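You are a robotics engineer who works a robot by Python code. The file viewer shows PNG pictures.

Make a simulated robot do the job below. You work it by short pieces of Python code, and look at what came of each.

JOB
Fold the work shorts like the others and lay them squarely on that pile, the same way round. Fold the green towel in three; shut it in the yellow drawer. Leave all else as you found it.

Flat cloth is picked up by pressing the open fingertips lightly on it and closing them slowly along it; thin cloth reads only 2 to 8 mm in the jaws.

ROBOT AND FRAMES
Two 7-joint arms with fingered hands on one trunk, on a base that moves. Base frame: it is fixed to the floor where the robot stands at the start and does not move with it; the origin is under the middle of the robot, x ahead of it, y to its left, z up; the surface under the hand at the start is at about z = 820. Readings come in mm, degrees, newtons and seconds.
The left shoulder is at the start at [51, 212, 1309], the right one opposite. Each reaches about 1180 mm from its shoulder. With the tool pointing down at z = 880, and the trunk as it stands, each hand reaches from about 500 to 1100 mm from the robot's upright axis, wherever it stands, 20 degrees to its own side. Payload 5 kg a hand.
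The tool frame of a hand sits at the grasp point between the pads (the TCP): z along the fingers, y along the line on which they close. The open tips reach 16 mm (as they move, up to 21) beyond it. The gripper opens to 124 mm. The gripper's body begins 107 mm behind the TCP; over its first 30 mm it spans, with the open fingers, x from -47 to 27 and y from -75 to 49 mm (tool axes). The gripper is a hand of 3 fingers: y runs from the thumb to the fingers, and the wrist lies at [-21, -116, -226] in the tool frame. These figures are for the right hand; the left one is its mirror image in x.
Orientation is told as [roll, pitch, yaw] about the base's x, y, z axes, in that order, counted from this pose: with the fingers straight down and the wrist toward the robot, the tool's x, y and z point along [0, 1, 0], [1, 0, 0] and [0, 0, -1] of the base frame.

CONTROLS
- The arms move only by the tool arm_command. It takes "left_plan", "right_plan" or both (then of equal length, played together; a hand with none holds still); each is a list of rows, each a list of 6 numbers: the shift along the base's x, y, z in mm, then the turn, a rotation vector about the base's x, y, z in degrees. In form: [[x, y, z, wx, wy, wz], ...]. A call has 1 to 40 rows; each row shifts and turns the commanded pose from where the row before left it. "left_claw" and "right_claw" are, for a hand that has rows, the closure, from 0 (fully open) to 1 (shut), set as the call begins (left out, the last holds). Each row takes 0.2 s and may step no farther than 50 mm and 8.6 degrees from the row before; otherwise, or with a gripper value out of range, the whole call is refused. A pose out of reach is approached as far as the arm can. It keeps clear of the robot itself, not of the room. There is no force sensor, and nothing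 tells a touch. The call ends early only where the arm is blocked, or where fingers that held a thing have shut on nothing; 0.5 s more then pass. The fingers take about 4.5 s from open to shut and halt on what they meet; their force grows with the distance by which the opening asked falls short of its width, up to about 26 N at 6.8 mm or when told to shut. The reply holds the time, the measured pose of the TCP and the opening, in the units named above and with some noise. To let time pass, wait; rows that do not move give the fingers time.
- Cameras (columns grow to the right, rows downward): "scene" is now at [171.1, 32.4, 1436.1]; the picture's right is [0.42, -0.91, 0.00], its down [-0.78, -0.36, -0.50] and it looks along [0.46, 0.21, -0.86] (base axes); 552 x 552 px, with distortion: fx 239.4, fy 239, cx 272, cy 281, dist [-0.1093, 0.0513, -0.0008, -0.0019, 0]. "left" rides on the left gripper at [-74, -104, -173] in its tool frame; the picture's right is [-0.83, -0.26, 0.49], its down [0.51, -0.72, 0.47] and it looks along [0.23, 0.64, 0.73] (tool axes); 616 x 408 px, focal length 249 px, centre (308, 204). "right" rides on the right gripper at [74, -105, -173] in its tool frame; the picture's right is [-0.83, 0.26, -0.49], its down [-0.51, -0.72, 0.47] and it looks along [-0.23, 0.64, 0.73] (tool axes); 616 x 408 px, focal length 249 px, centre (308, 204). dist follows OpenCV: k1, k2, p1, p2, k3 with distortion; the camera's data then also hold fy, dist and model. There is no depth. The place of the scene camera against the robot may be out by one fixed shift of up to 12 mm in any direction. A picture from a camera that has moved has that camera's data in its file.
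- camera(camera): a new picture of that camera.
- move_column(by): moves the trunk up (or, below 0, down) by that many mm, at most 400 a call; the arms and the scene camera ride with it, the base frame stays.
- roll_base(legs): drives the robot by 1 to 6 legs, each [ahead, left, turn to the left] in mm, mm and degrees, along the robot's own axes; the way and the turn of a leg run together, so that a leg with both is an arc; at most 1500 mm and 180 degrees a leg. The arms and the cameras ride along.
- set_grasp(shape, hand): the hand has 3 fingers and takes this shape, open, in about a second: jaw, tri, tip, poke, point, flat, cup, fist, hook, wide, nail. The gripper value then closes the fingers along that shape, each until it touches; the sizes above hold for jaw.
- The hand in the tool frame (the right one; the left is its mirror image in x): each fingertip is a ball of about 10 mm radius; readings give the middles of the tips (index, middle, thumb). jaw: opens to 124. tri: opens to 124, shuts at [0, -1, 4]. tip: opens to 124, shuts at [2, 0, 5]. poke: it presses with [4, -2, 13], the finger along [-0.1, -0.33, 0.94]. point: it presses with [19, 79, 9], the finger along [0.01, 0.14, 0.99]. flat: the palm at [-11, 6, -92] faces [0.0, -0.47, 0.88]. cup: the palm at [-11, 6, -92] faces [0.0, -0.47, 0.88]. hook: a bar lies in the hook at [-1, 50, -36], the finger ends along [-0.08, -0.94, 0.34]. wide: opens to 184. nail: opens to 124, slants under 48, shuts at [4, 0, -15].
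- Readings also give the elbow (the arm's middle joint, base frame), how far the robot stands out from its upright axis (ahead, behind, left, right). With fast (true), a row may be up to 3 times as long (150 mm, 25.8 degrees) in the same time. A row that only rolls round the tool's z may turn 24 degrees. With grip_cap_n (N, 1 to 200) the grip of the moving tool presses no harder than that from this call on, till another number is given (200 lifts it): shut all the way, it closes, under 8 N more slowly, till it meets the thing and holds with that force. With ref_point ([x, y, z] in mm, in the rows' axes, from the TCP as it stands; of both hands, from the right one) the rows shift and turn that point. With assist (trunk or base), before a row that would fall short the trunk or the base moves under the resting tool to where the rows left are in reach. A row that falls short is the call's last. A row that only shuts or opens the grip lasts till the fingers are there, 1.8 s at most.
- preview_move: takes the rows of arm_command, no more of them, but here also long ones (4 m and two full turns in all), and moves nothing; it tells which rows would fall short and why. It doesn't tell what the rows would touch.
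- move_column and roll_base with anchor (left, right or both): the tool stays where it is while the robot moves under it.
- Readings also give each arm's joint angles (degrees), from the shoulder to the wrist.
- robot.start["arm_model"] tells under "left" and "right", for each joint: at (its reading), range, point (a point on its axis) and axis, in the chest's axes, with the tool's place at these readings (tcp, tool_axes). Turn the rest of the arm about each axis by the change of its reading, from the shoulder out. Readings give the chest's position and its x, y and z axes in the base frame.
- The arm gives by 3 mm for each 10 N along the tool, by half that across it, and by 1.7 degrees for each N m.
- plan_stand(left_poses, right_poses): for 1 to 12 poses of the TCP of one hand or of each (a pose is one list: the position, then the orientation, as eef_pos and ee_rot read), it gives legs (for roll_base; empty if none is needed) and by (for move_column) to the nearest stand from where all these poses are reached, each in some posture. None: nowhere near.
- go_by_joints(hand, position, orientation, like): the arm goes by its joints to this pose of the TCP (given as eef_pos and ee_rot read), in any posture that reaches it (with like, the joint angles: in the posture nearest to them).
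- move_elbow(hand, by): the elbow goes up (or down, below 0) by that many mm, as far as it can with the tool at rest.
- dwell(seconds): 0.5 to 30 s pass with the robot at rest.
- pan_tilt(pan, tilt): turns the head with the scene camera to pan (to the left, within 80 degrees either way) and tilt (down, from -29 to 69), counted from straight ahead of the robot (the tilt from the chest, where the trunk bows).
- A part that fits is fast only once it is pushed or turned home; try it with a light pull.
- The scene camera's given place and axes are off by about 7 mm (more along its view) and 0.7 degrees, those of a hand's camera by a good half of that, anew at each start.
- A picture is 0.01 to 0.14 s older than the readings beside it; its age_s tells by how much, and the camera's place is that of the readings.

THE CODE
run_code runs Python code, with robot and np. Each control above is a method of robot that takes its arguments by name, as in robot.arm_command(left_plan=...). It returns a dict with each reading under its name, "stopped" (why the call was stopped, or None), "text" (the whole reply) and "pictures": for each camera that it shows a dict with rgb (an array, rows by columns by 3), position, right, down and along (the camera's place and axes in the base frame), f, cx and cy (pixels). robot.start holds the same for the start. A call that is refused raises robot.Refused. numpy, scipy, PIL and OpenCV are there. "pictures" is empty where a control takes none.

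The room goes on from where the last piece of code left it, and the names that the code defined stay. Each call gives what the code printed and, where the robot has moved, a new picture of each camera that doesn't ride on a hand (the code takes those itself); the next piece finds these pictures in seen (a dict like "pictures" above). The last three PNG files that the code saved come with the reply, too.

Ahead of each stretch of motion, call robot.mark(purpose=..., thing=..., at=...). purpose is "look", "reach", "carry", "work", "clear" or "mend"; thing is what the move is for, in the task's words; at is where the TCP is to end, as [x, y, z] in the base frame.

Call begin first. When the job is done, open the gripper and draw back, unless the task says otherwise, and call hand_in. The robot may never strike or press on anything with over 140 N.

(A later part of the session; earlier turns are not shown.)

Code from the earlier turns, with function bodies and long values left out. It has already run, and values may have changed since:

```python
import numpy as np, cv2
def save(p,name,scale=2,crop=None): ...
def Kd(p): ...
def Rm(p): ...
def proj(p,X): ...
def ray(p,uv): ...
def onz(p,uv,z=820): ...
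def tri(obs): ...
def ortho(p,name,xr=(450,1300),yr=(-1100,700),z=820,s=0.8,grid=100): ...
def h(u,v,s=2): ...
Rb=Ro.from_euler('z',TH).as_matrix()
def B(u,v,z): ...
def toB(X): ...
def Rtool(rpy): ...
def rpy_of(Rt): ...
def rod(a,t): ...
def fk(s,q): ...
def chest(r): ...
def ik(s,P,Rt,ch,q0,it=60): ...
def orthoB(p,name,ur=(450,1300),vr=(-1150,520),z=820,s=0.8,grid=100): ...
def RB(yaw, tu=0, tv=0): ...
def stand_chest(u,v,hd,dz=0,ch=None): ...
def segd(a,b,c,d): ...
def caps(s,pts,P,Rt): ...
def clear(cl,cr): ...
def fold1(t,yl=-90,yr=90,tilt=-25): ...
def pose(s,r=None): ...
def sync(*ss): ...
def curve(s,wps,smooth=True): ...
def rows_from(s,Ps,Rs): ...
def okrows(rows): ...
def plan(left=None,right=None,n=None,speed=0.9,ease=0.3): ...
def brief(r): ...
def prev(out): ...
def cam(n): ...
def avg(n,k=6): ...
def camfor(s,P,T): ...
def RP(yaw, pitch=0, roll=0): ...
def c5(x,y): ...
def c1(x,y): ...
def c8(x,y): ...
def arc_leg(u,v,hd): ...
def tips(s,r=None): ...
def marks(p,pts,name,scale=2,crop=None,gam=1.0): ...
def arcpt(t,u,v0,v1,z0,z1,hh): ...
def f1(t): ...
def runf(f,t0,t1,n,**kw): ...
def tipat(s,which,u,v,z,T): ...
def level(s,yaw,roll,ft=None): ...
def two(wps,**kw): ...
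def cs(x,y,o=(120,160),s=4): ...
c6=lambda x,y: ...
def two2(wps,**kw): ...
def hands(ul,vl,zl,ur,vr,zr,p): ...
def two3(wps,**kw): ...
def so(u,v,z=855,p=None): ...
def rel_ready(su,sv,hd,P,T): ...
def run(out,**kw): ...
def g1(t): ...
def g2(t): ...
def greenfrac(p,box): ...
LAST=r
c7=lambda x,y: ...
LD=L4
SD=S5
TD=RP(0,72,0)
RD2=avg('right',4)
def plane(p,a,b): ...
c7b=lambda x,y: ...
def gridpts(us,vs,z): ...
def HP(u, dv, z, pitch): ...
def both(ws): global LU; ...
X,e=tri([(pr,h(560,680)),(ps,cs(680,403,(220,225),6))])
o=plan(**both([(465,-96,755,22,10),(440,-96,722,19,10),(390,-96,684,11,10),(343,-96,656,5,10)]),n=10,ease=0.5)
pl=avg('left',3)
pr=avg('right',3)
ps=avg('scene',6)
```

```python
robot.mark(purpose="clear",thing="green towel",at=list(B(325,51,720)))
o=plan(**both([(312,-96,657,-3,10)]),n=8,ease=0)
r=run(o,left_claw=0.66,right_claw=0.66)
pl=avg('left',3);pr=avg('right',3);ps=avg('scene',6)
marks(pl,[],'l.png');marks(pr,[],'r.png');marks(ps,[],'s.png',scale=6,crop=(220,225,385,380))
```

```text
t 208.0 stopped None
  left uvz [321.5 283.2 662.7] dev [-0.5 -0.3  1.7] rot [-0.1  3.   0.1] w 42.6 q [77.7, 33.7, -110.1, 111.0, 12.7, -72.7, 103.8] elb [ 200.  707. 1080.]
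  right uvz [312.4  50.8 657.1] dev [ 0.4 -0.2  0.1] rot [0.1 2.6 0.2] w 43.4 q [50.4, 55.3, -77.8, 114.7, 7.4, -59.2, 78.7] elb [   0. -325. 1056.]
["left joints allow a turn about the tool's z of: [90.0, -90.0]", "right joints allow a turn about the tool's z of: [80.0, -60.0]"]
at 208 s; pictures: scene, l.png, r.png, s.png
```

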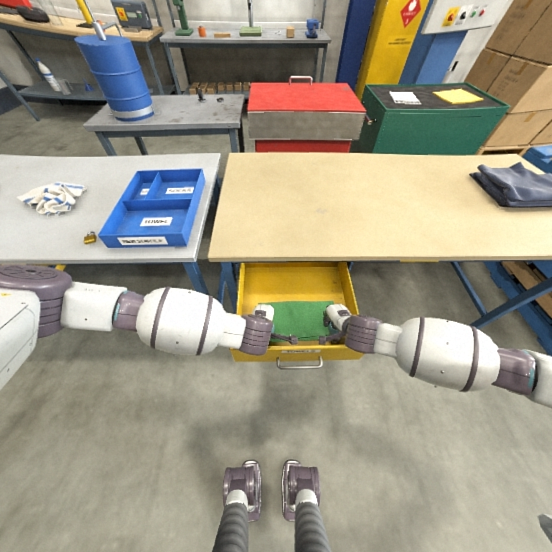

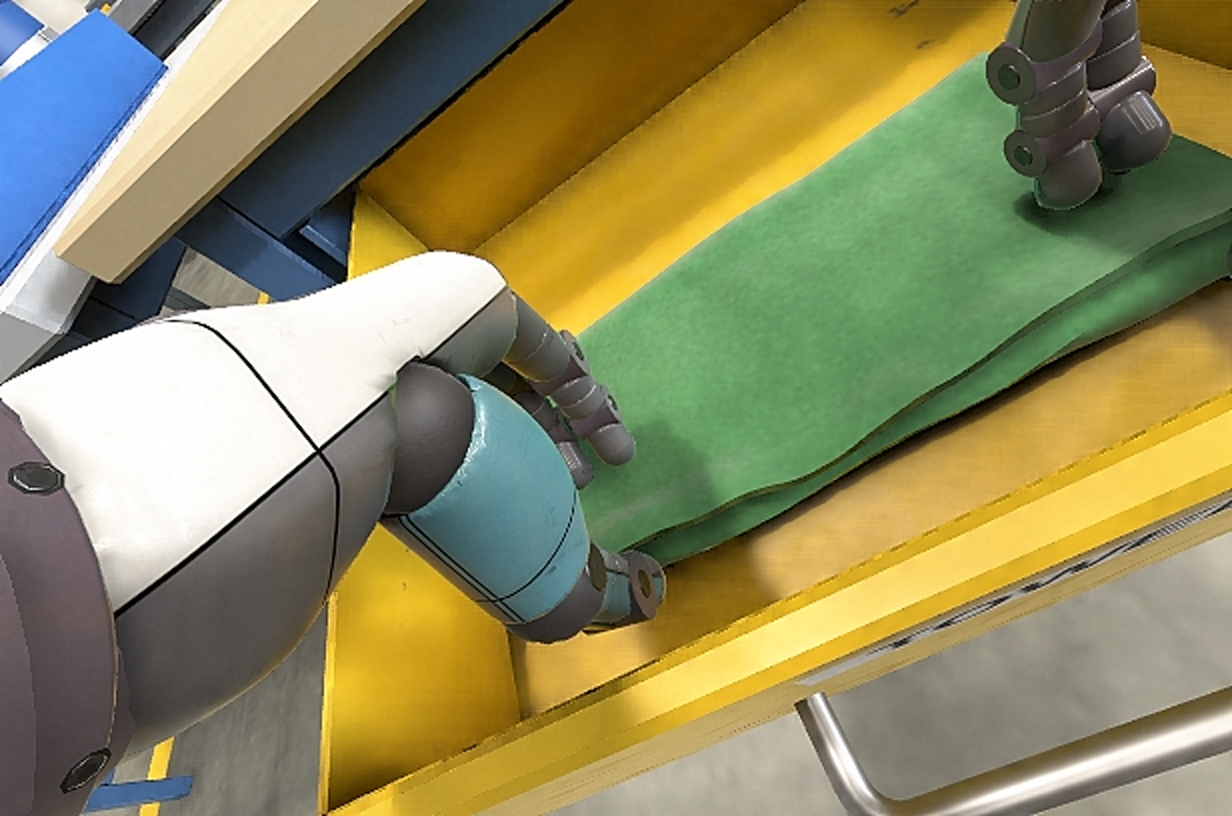

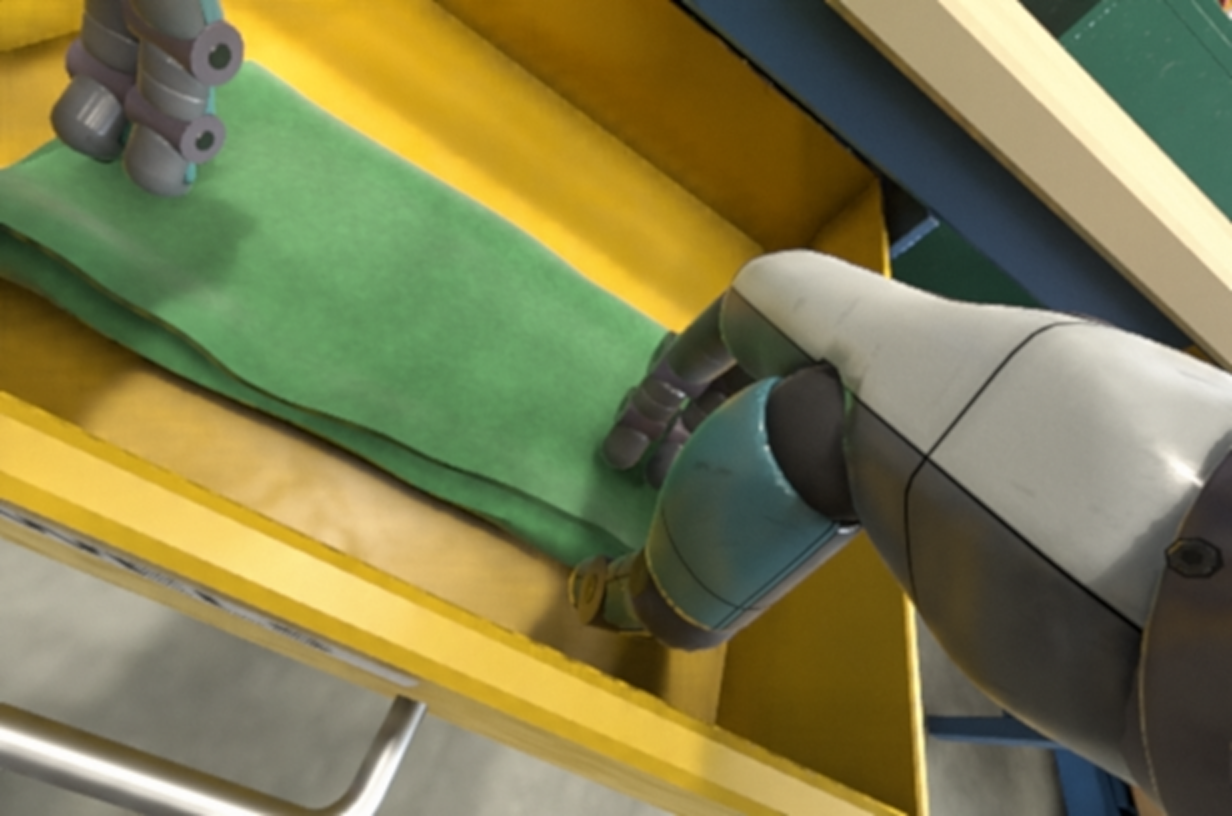

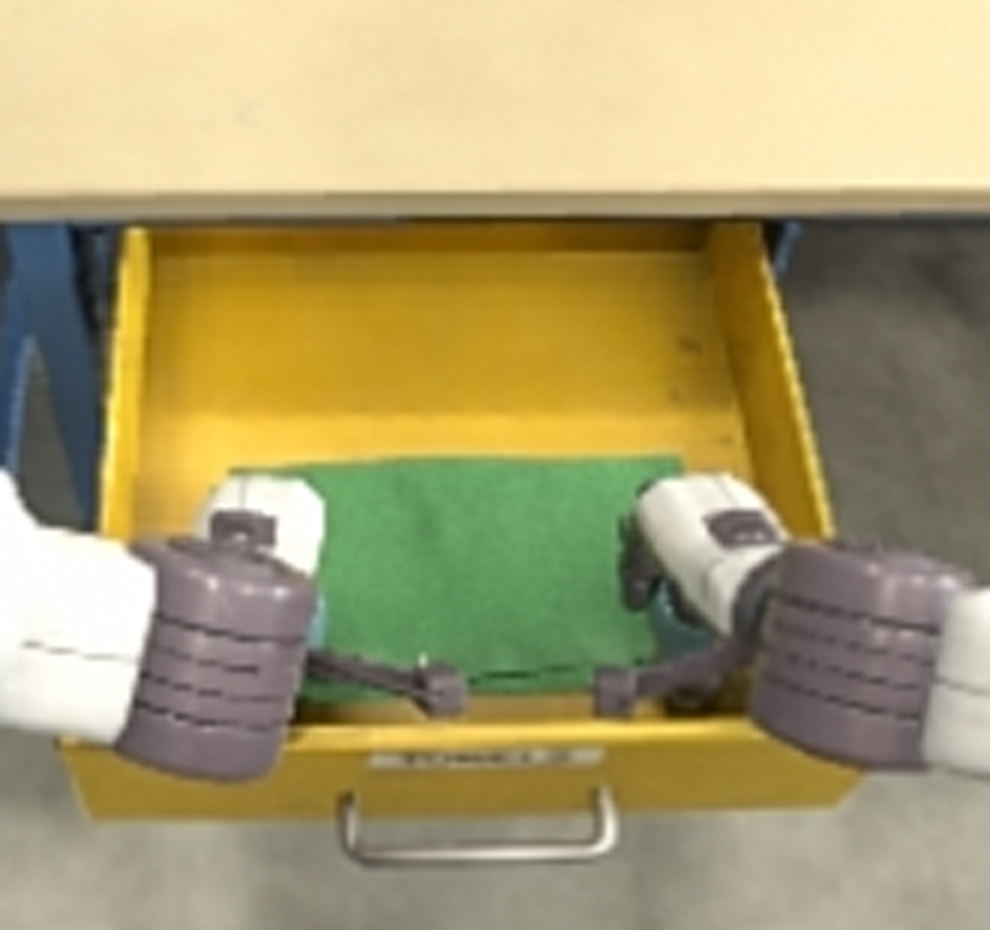

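```python
o=plan(right=[(B(318,52,720),RP(0,-1)),(B(305,65,785),RP(0,8)),(B(235,110,800),RP(0,26)),(B(168,150,750),RP(0,48)),(B(160,162,685),RP(0,66)),(B(170,163,664),TD)],
       left=[(B(328,284,725),RP(0,-1)),(B(335,300,800),RP(0,3)),(B(355,380,870),RP(0,8)),(B(370,470,900),RP(0,12))],speed=0.8,ease=0.5)
for (P,T),(P2,T2) in zip(zip(*o['right']),zip(*o['left'])):
    th=P+T@np.array([0,-32,4]);fi=P+T@np.array([0,32,5]);c=P+T@np.array([74,-105,-173])
    print(toB(P).round(),rpy_of(Rb.T@T),'thumb',toB(th).round(),'fing',toB(fi).round(),'cam',toB(c).round(),'| L',toB(P2).round())
pv=robot.preview_move(left_plan=rows_from('left',*o['left']),right_plan=rows_from('right',*o['right']))
print(pv['text'])
```

```text
[316.  51. 681.] [-0.   2.3 -0. ] thumb [284.  51. 678.] fing [348.  51. 674.] cam [218. 125. 858.] | L [324. 283. 677.]
[318.  52. 712.] [0.  1.3 0. ] thumb [286.  52. 708.] fing [350.  52. 706.] cam [217. 126. 887.] | L [326. 283. 699.]
[315.  56. 753.] [-0.  -2.8  0. ] thumb [283.  56. 747.] fing [347.  56. 749.] cam [202. 130. 920.] | L [328. 284. 724.]
[304.  66. 786.] [-0.  -8.6  0. ] thumb [273.  66. 777.] fing [336.  66. 786.] cam [174. 140. 941.] | L [330. 287. 753.]
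[277.  84. 795.] [ -0.  -16.4  -0. ] thumb [247.  84. 783.] fing [309.  84. 800.] cam [127. 158. 932.] | L [333. 295. 785.]
[240. 107. 800.] [ -0.  -24.6   0. ] thumb [213. 107. 783.] fing [271. 107. 809.] cam [ 73. 181. 914.] | L [337. 306. 812.]
[209. 125. 793.] [ -0.  -32.9   0. ] thumb [185. 125. 772.] fing [239. 125. 806.] cam [ 27. 199. 881.] | L [343. 328. 836.]
[181. 141. 771.] [  0.  -41.1  -0. ] thumb [160. 141. 747.] fing [208. 141. 788.] cam [-12. 215. 832.] | L [350. 356. 856.]
[167. 151. 747.] [ -0.  -48.9   0. ] thumb [149. 151. 721.] fing [192. 151. 768.] cam [-32. 225. 782.] | L [356. 383. 872.]
[162. 156. 722.] [ -0.  -56.2   0. ] thumb [148. 156. 693.] fing [184. 156. 746.] cam [-40. 230. 731.] | L [360. 409. 883.]
[160. 160. 698.] [ -0.  -62.6   0. ] thumb [149. 160. 667.] fing [179. 160. 724.] cam [-42. 234. 684.] | L [364. 433. 891.]
[162. 163. 678.] [  0.  -67.9   0. ] thumb [153. 163. 647.] fing [178. 163. 706.] cam [-38. 237. 646.] | L [368. 454. 897.]
[170. 163. 664.] [ -0. -72.   0.] thumb [164. 163. 632.] fing [185. 163. 693.] cam [-27. 237. 618.] | L [370. 470. 900.]
every row is in reach
left fingertips at the last pose, as now bent (base frame): [[312.0, 525.0, 903.0], [307.0, 550.0, 903.0], [249.0, 523.0, 891.0]]
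right fingertips at the last pose, as now bent (base frame): [[151.0, 202.0, 691.0], [155.0, 178.0, 691.0], [132.0, 190.0, 632.0]]
at 208 s; pictures: scene
```

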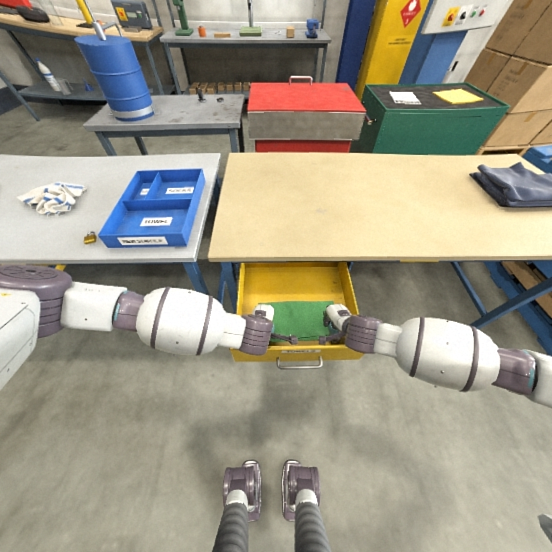

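```python
robot.mark(purpose="reach",thing="yellow drawer",at=list(B(199,163,657)))
r=run(o)
pl=avg('left',3);pr=avg('right',3);ps=avg('scene',8)
marks(pl,[],'l.png');marks(pr,[B(193,v,658.5) for v in (120,163,206)],'r.png');marks(ps,[],'s.png',scale=6,crop=(220,245,385,400))
```

```text
t 211.9 stopped None
  left uvz [369.1 470.  901. ] dev [-0.9  0.   1. ] rot [  0.  -11.8  -0.1] w 42.6 q [94.3, 65.1, -107.1, 135.3, 10.8, -68.6, 93.6] elb [  77.  891. 1239.]
  right uvz [171.5 163.  662.8] dev [ 1.5  0.  -1.2] rot [ -0.1 -72.3   0.3] w 43.4 q [26.9, 35.5, -91.4, 90.3, -100.5, -97.7, 124.5] elb [-107. -199.  904.]
["left joints allow a turn about the tool's z of: [70.0, -80.0]", "right joints allow a turn about the tool's z of: [60.0, -270.0]"]
at 212 s; pictures: scene, l.png, r.png, s.png
```

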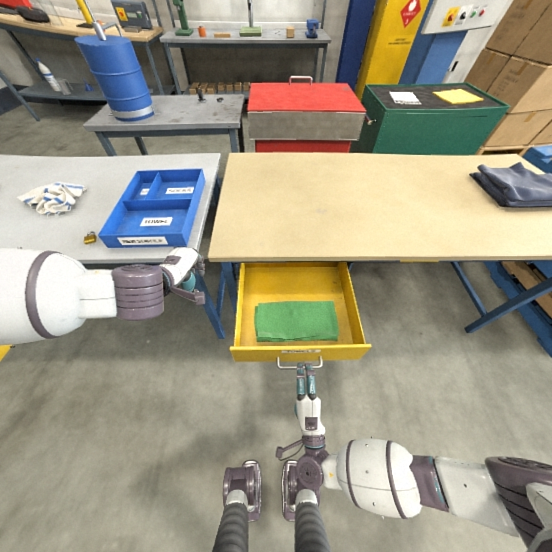

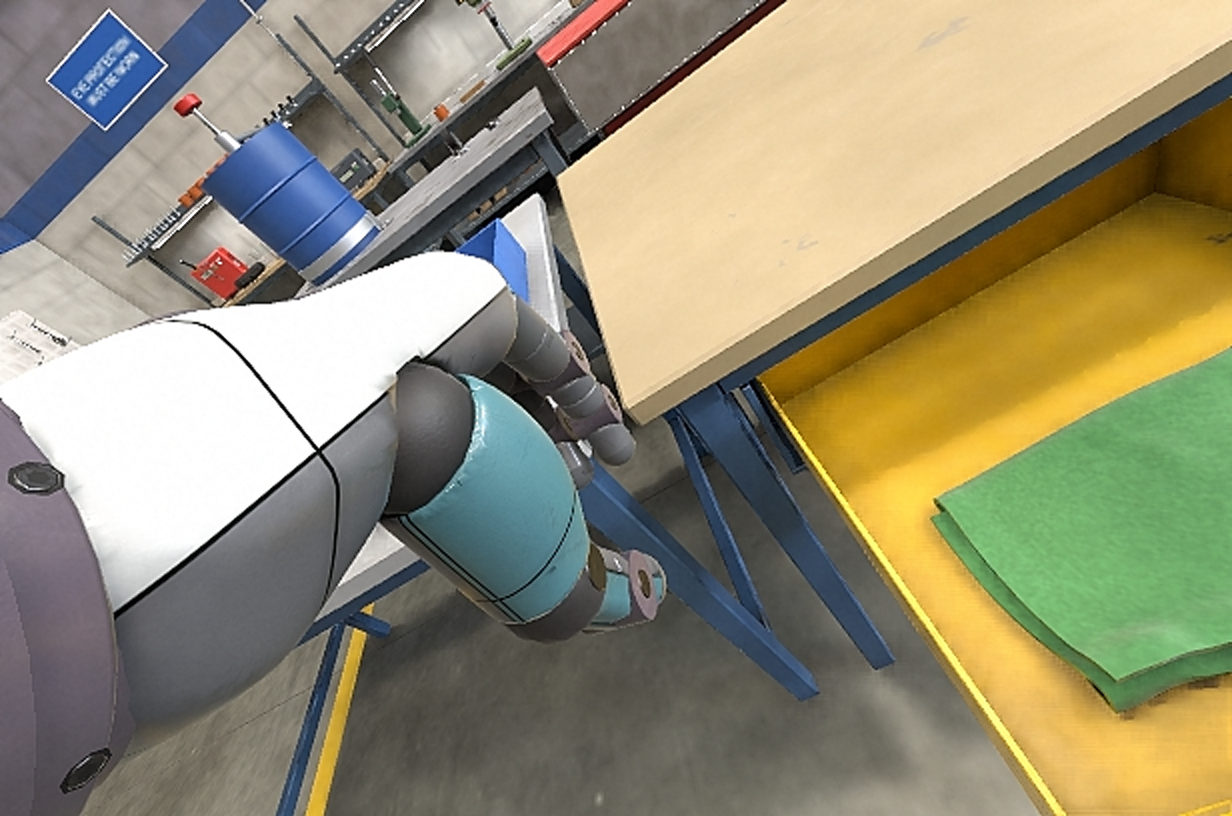

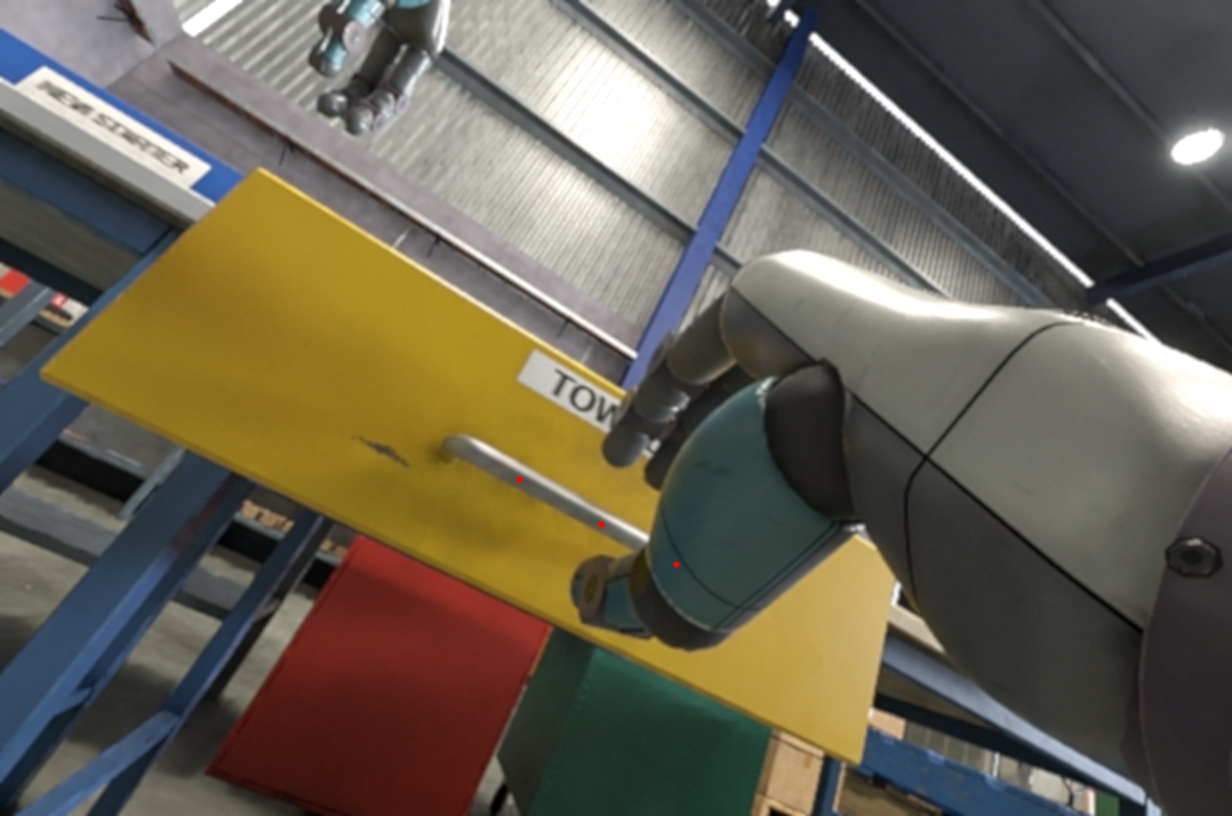

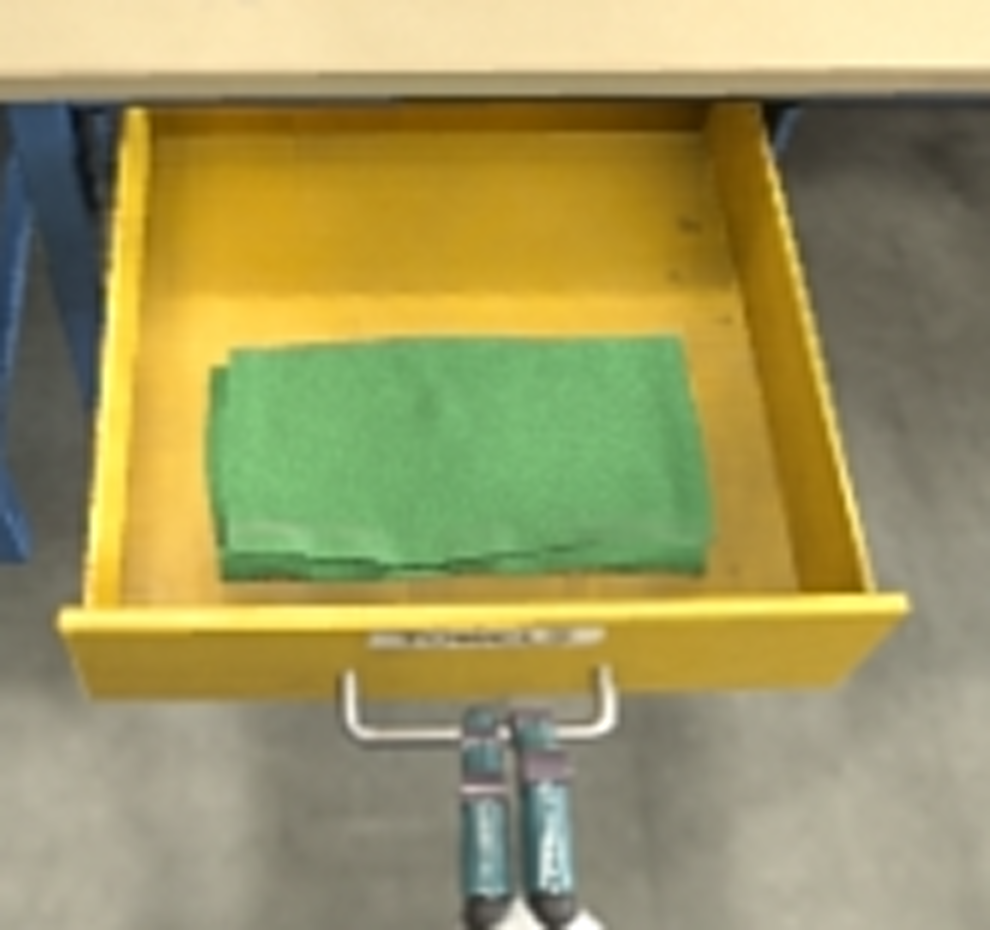

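```python
print(toB(onz(ps,[cs(*q,(220,245),6) for q in [(232,350),(682,337),(706,574),(222,580)]],632)).round())
o=plan(right=[(B(199,163,657),TD)],n=3,ease=0.6)
r=run(o,quiet=True)
o=plan(right=[(B(199,163,657.01),TD)],n=7,ease=0)
r=run(o,right_claw=1.0)
robot.mark(purpose="work",thing="yellow drawer",at=list(B(516,163,657)))
o=plan(right=[(B(500,163,657),TD)],n=16,ease=0.9)
pv=robot.preview_move(right_plan=rows_from('right',*o['right']));print(pv['text'])
if r['right_grip_width']>4 and 'every row is in reach' in pv['text']:
    r=run(o)
    pr=avg('right',3);marks(pr,[],'r.png')
```

```text
[[447. 308. 632.]
 [453.  12. 632.]
 [289.  22. 632.]
 [291. 311. 632.]]
t 215.9 stopped None
  left uvz [369.4 470.1 900.8] dev [-0.6  0.1  0.8] rot [  0.  -11.8  -0.1] w 42.6 q [94.3, 65.1, -107.1, 135.3, 10.8, -68.6, 93.6] elb [  77.  891. 1239.]
  right uvz [201.5 162.7 655.9] dev [ 2.5 -0.3 -1.1] rot [  0.4 -72.3  -0.2] w 0.0 q [28.4, 34.6, -90.1, 88.2, -99.1, -95.8, 126.3] elb [ -95. -193.  902.]
["right joints allow a turn about the tool's z of: [60.0, -230.0]"]
every row is in reach
right fingertips at the last pose, as now bent (base frame): [[467.0, 259.0, 659.0], [469.0, 236.0, 658.0], [463.0, 250.0, 647.0]]
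at 216 s; pictures: scene
```

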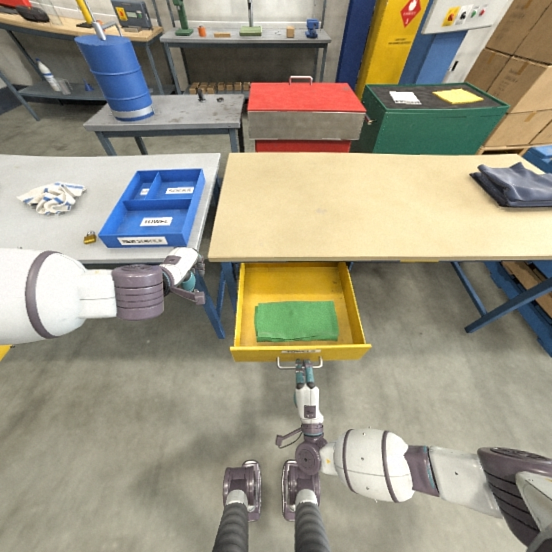

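```python
brief(LAST)
print(LAST['right_fingertips'], toB(tips('right')))
pr=avg('right',4);ps=avg('scene',6)
marks(pr,[B(193,v,658.5) for v in (120,163,206)],'r.png');marks(ps,[],'s.png',scale=6,crop=(220,245,385,400))
```

```text
t 215.9 stopped None
  left uvz [369.4 470.1 900.8] dev [-0.6  0.1  0.8] rot [  0.  -11.8  -0.1] w 42.6 q [94.3, 65.1, -107.1, 135.3, 10.8, -68.6, 93.6] elb [  77.  891. 1239.]
  right uvz [201.5 162.7 655.9] dev [ 2.5 -0.3 -1.1] rot [  0.4 -72.3  -0.2] w 0.0 q [28.4, 34.6, -90.1, 88.2, -99.1, -95.8, 126.3] elb [ -95. -193.  902.]
[[8.3, 4.3, 5.2], [-15.2, 3.9, 3.7], [-0.3, -9.5, 3.2]] [[207.8 171.1 658.4]
 [206.3 147.5 658.5]
 [201.7 162.5 645.9]]
at 216 s; pictures: r.png, s.png
```

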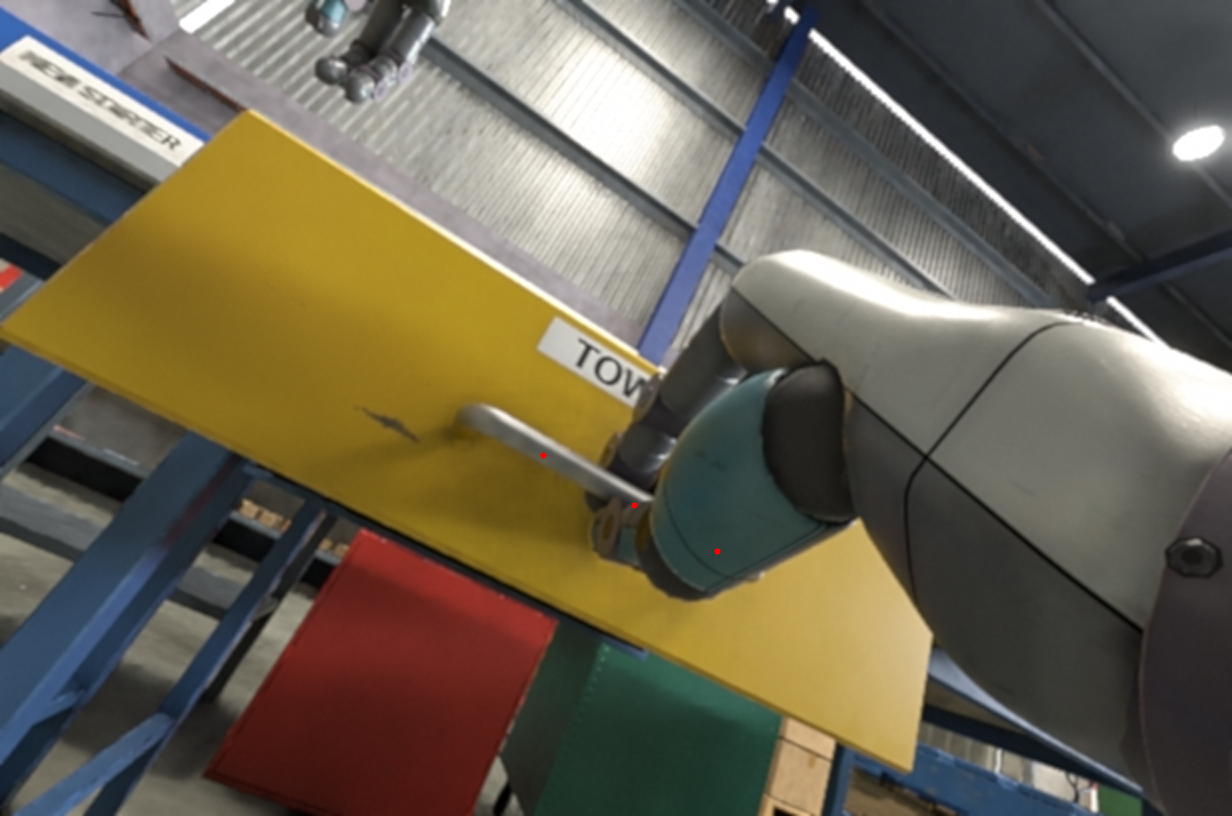

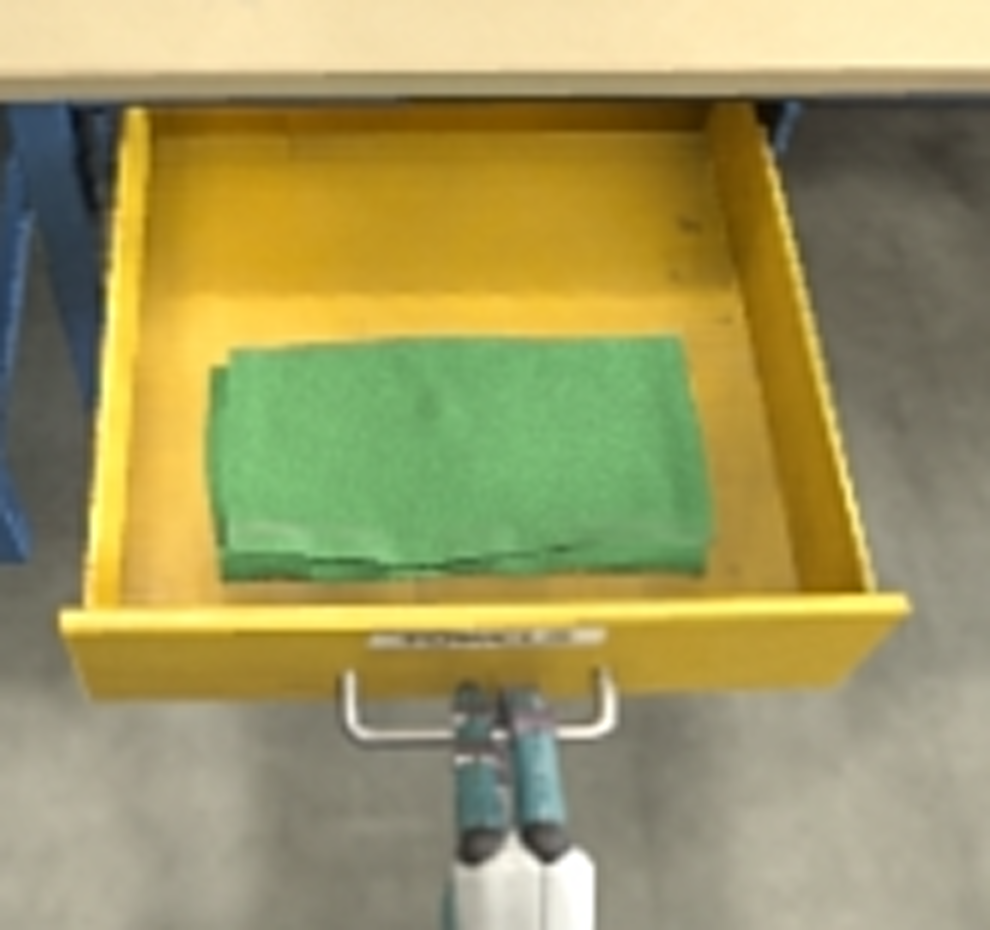

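```python
robot.mark(purpose="work",thing="yellow drawer",at=list(B(522,163,657)))
o=plan(right=[(B(524,163,657),TD)],n=18,ease=1.0)
r=run(o)
pr=avg('right',4);ps=avg('scene',6);pl=avg('left',3)
marks(pr,[B(507.5,v,658.5) for v in (120,163,206)],'r.png');marks(ps,[],'s.png',scale=6,crop=(220,225,385,340));marks(pl,[],'l.png')
```

```text
t 219.9 stopped None
  left uvz [368.7 469.8 901.4] dev [-1.3 -0.2  1.4] rot [  0.  -11.9  -0.1] w 42.6 q [94.3, 65.1, -107.1, 135.3, 10.8, -68.7, 93.6] elb [  77.  891. 1239.]
  right uvz [520.1 162.3 654.5] dev [-3.9 -0.7 -2.5] rot [ -0.5 -72.3   0.7] w 0.0 q [47.6, 23.3, -83.2, 62.9, -88.4, -76.8, 140.1] elb [  58. -109.  912.]
["right joints allow a turn about the tool's z of: [60.0, -320.0]"]
at 220 s; pictures: scene, r.png, s.png, l.png
```

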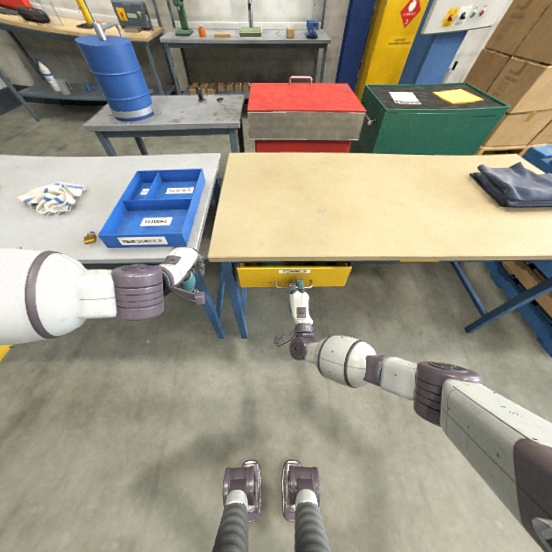

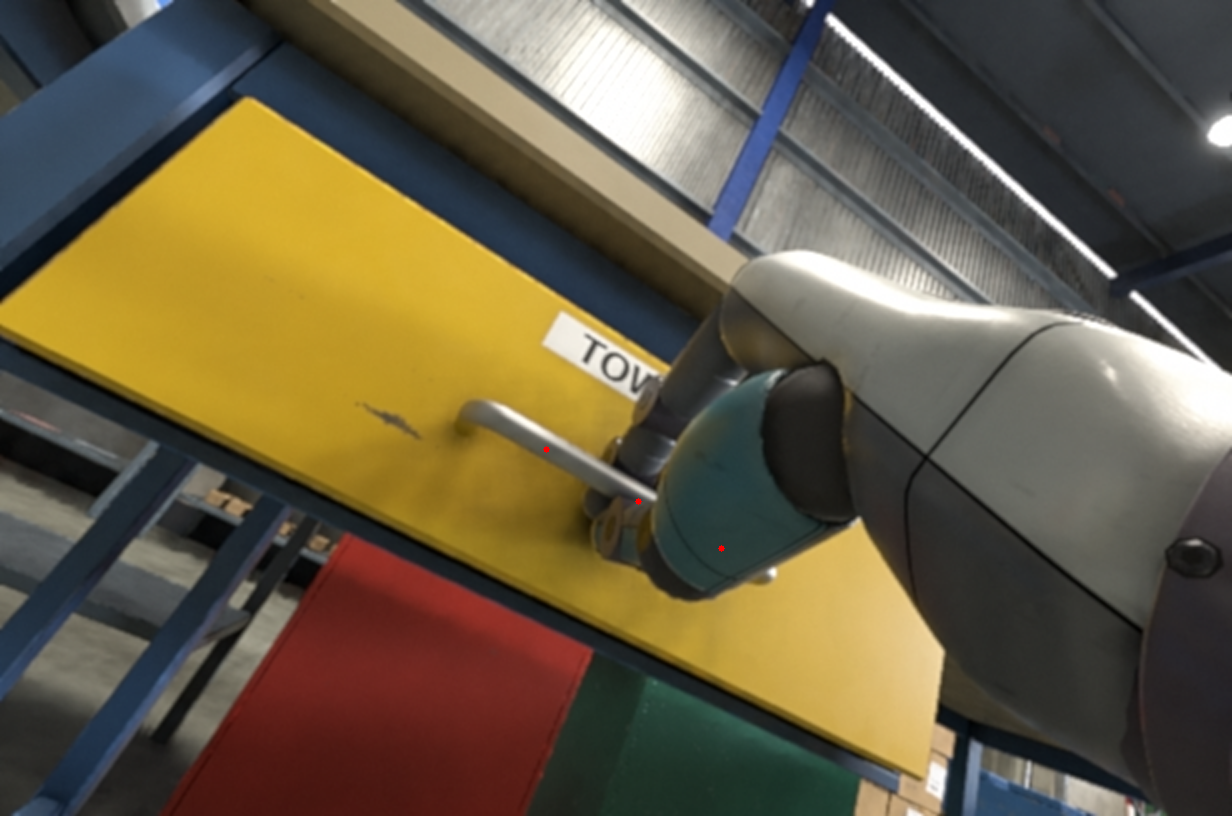

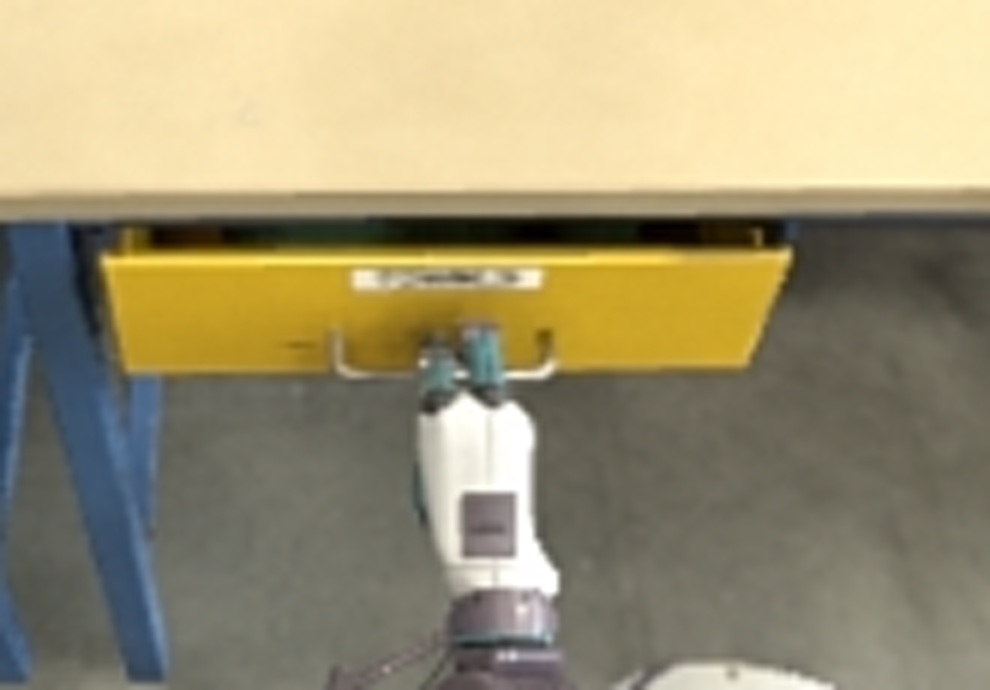

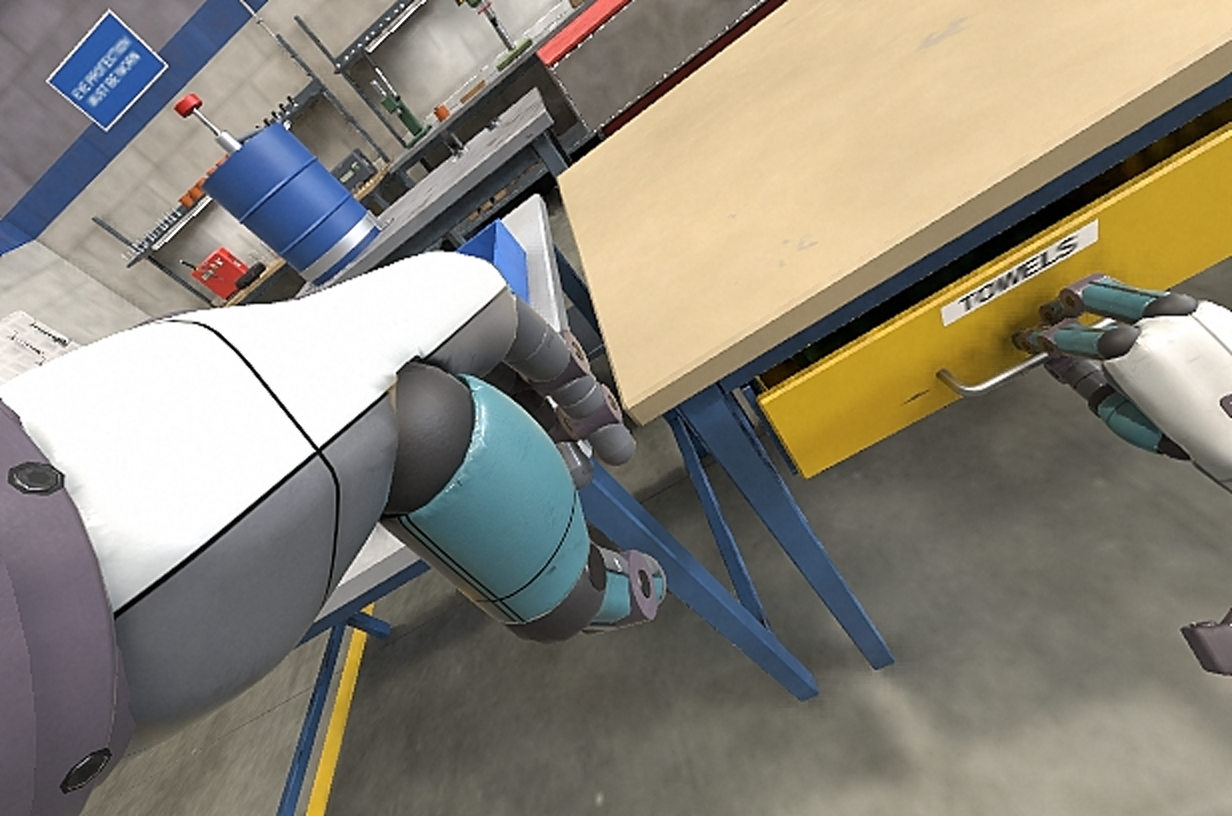

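```python
c=[(k,v) for k,v in list(globals().items()) if isinstance(v,dict) and 'rgb' in v and 'position' in v]
for k,v in c: print(k,v['rgb'].shape,toB(v['position']).round(),toB(v['along']).round(2))
import glob,os
print(sorted(glob.glob('*.png'),key=os.path.getmtime))
p0=robot.start['pictures']['scene']
marks(p0,[B(540,v,z) for v in(-55,390) for z in (733,600)],'s0.png',scale=2)
```

```text
S0 (552, 552, 3) [ 174.    1. 1436.] [ 0.5  0.1 -0.9]
L0 (408, 616, 3) [ 323.  210. 1008.] [ 0.7  0.1 -0.7]
R0 (408, 616, 3) [ 720.  -48. 1042.] [ 0.6 -0.3 -0.7]
S1 (552, 552, 3) [ 175.  -77. 1458.] [ 0.6 -0.4 -0.7]
p (552, 552, 3) [ -18.  260. 1445.] [ 0.6 -0.  -0.8]
pl (408, 616, 3) [ 231.  396. 1050.] [ 0.8  0.2 -0.6]
pr (408, 616, 3) [322. 234. 608.] [ 0.9 -0.2  0.4]
R1 (408, 616, 3) [ 648. -576. 1079.] [ 0.  -0.7 -0.7]
L1 (408, 616, 3) [ 641.  319. 1104.] [-0.2 -0.7 -0.7]
S2 (552, 552, 3) [ 175.  -78. 1459.] [ 0.6 -0.4 -0.7]
q (408, 616, 3) [ 555. -813.  961.] [ 0.5 -0.8 -0.1]
R2 (408, 616, 3) [ 516. -718.  954.] [ 0.6 -0.8 -0.1]
S3 (552, 552, 3) [ 175.  -78. 1458.] [ 0.6 -0.4 -0.7]
S4 (552, 552, 3) [ 421. -490. 1459.] [ 0.7 -0.  -0.7]
R3 (408, 616, 3) [ 964. -257. 1108.] [ 0.2  0.6 -0.7]
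L3 (408, 616, 3) [ 556.  107. 1104.] [ 0.2 -0.6 -0.7]
S5 (552, 552, 3) [ -18.  260. 1445.] [ 0.6 -0.  -0.8]
R4 (408, 616, 3) [281. 237. 613.] [ 0.9 -0.2  0.4]
L4 (408, 616, 3) [ 445.  291. 1029.] [ 0.8  0.2 -0.6]
S6 (552, 552, 3) [ 419. -488. 1459.] [ 0.7 -0.  -0.7]
L5 (408, 616, 3) [ 554. -504. 1064.] [ 0.2 -0.3 -0.9]
R5 (408, 616, 3) [ 972. -551.  972.] [ 0.2  0.9 -0.4]
S7 (552, 552, 3) [ 420. -751. 1460.] [ 0.7 -0.  -0.7]
S8 (552, 552, 3) [ 280.  218. 1461.] [ 0.6 -0.3 -0.7]
S9 (552, 552, 3) [ 279.  263. 1445.] [ 0.6  0.  -0.8]
RD (408, 616, 3) [ 320.  199. 1079.] [ 0.6 -0.3 -0.7]
LD (408, 616, 3) [ 446.  291. 1028.] [ 0.8  0.2 -0.6]
SD (552, 552, 3) [ -17.  260. 1445.] [ 0.6 -0.  -0.8]
RD2 (408, 616, 3) [257. 237. 616.] [ 0.9 -0.2  0.4]
ps (552, 552, 3) [ -19.  260. 1445.] [ 0.6 -0.  -0.8]
['s0.png', 's1.png', 'c.png', 'c2.png', 'o0.png', 'o1.png', 'r2.png', 'l0.png', 'l2.png', 's2.png', 'ol.png', 'or.png', 'r.png', 's.png', 'l.png']
at 220 s; pictures: s0.png
```

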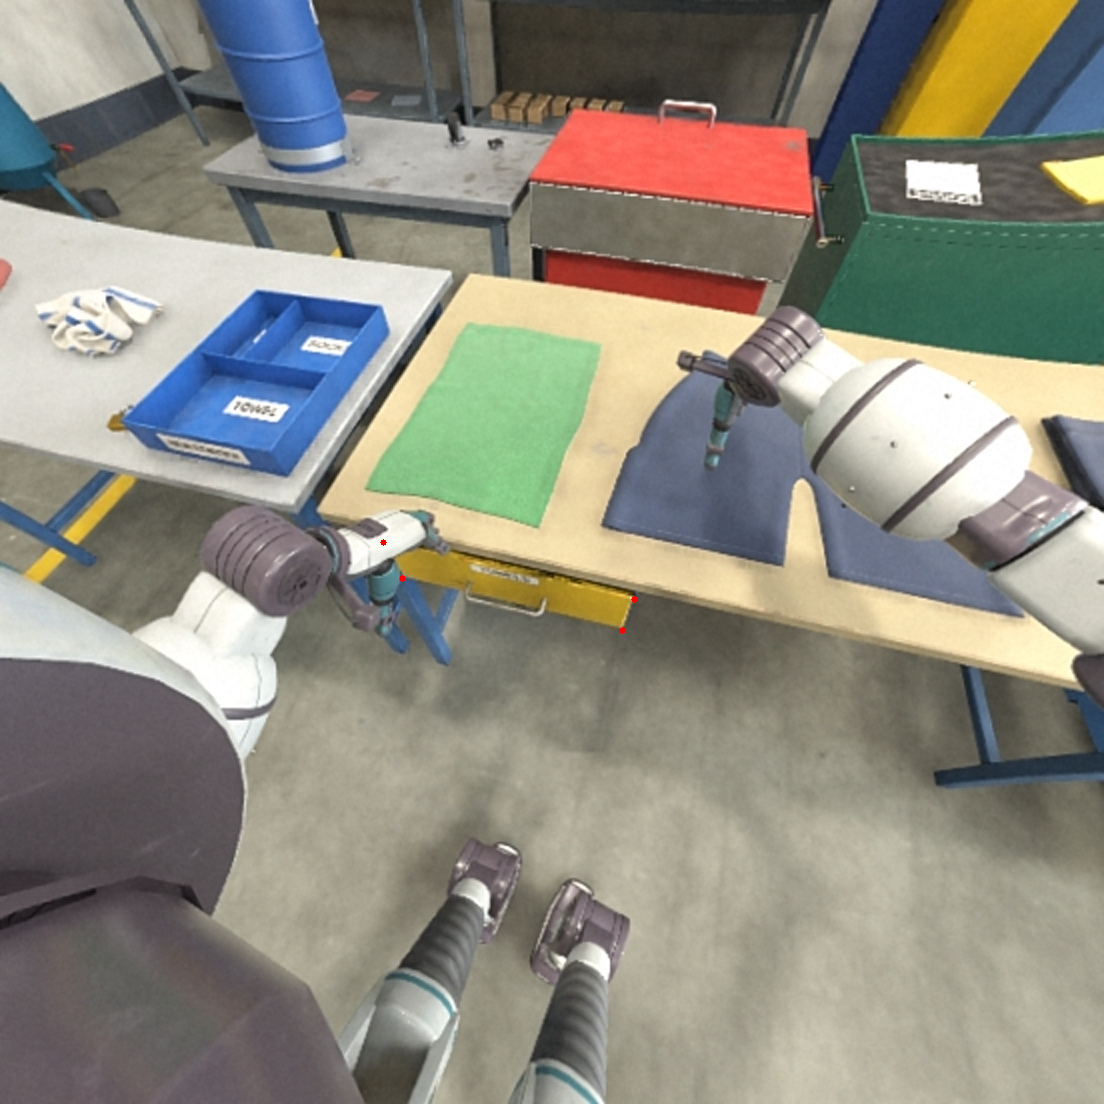

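```python
marks(SD,[],'a.png',scale=6,crop=(220,225,385,340))
marks(RD2,[],'b.png')
marks(LD,[],'c.png')
```

```text
at 220 s; pictures: a.png, b.png, c.png
```

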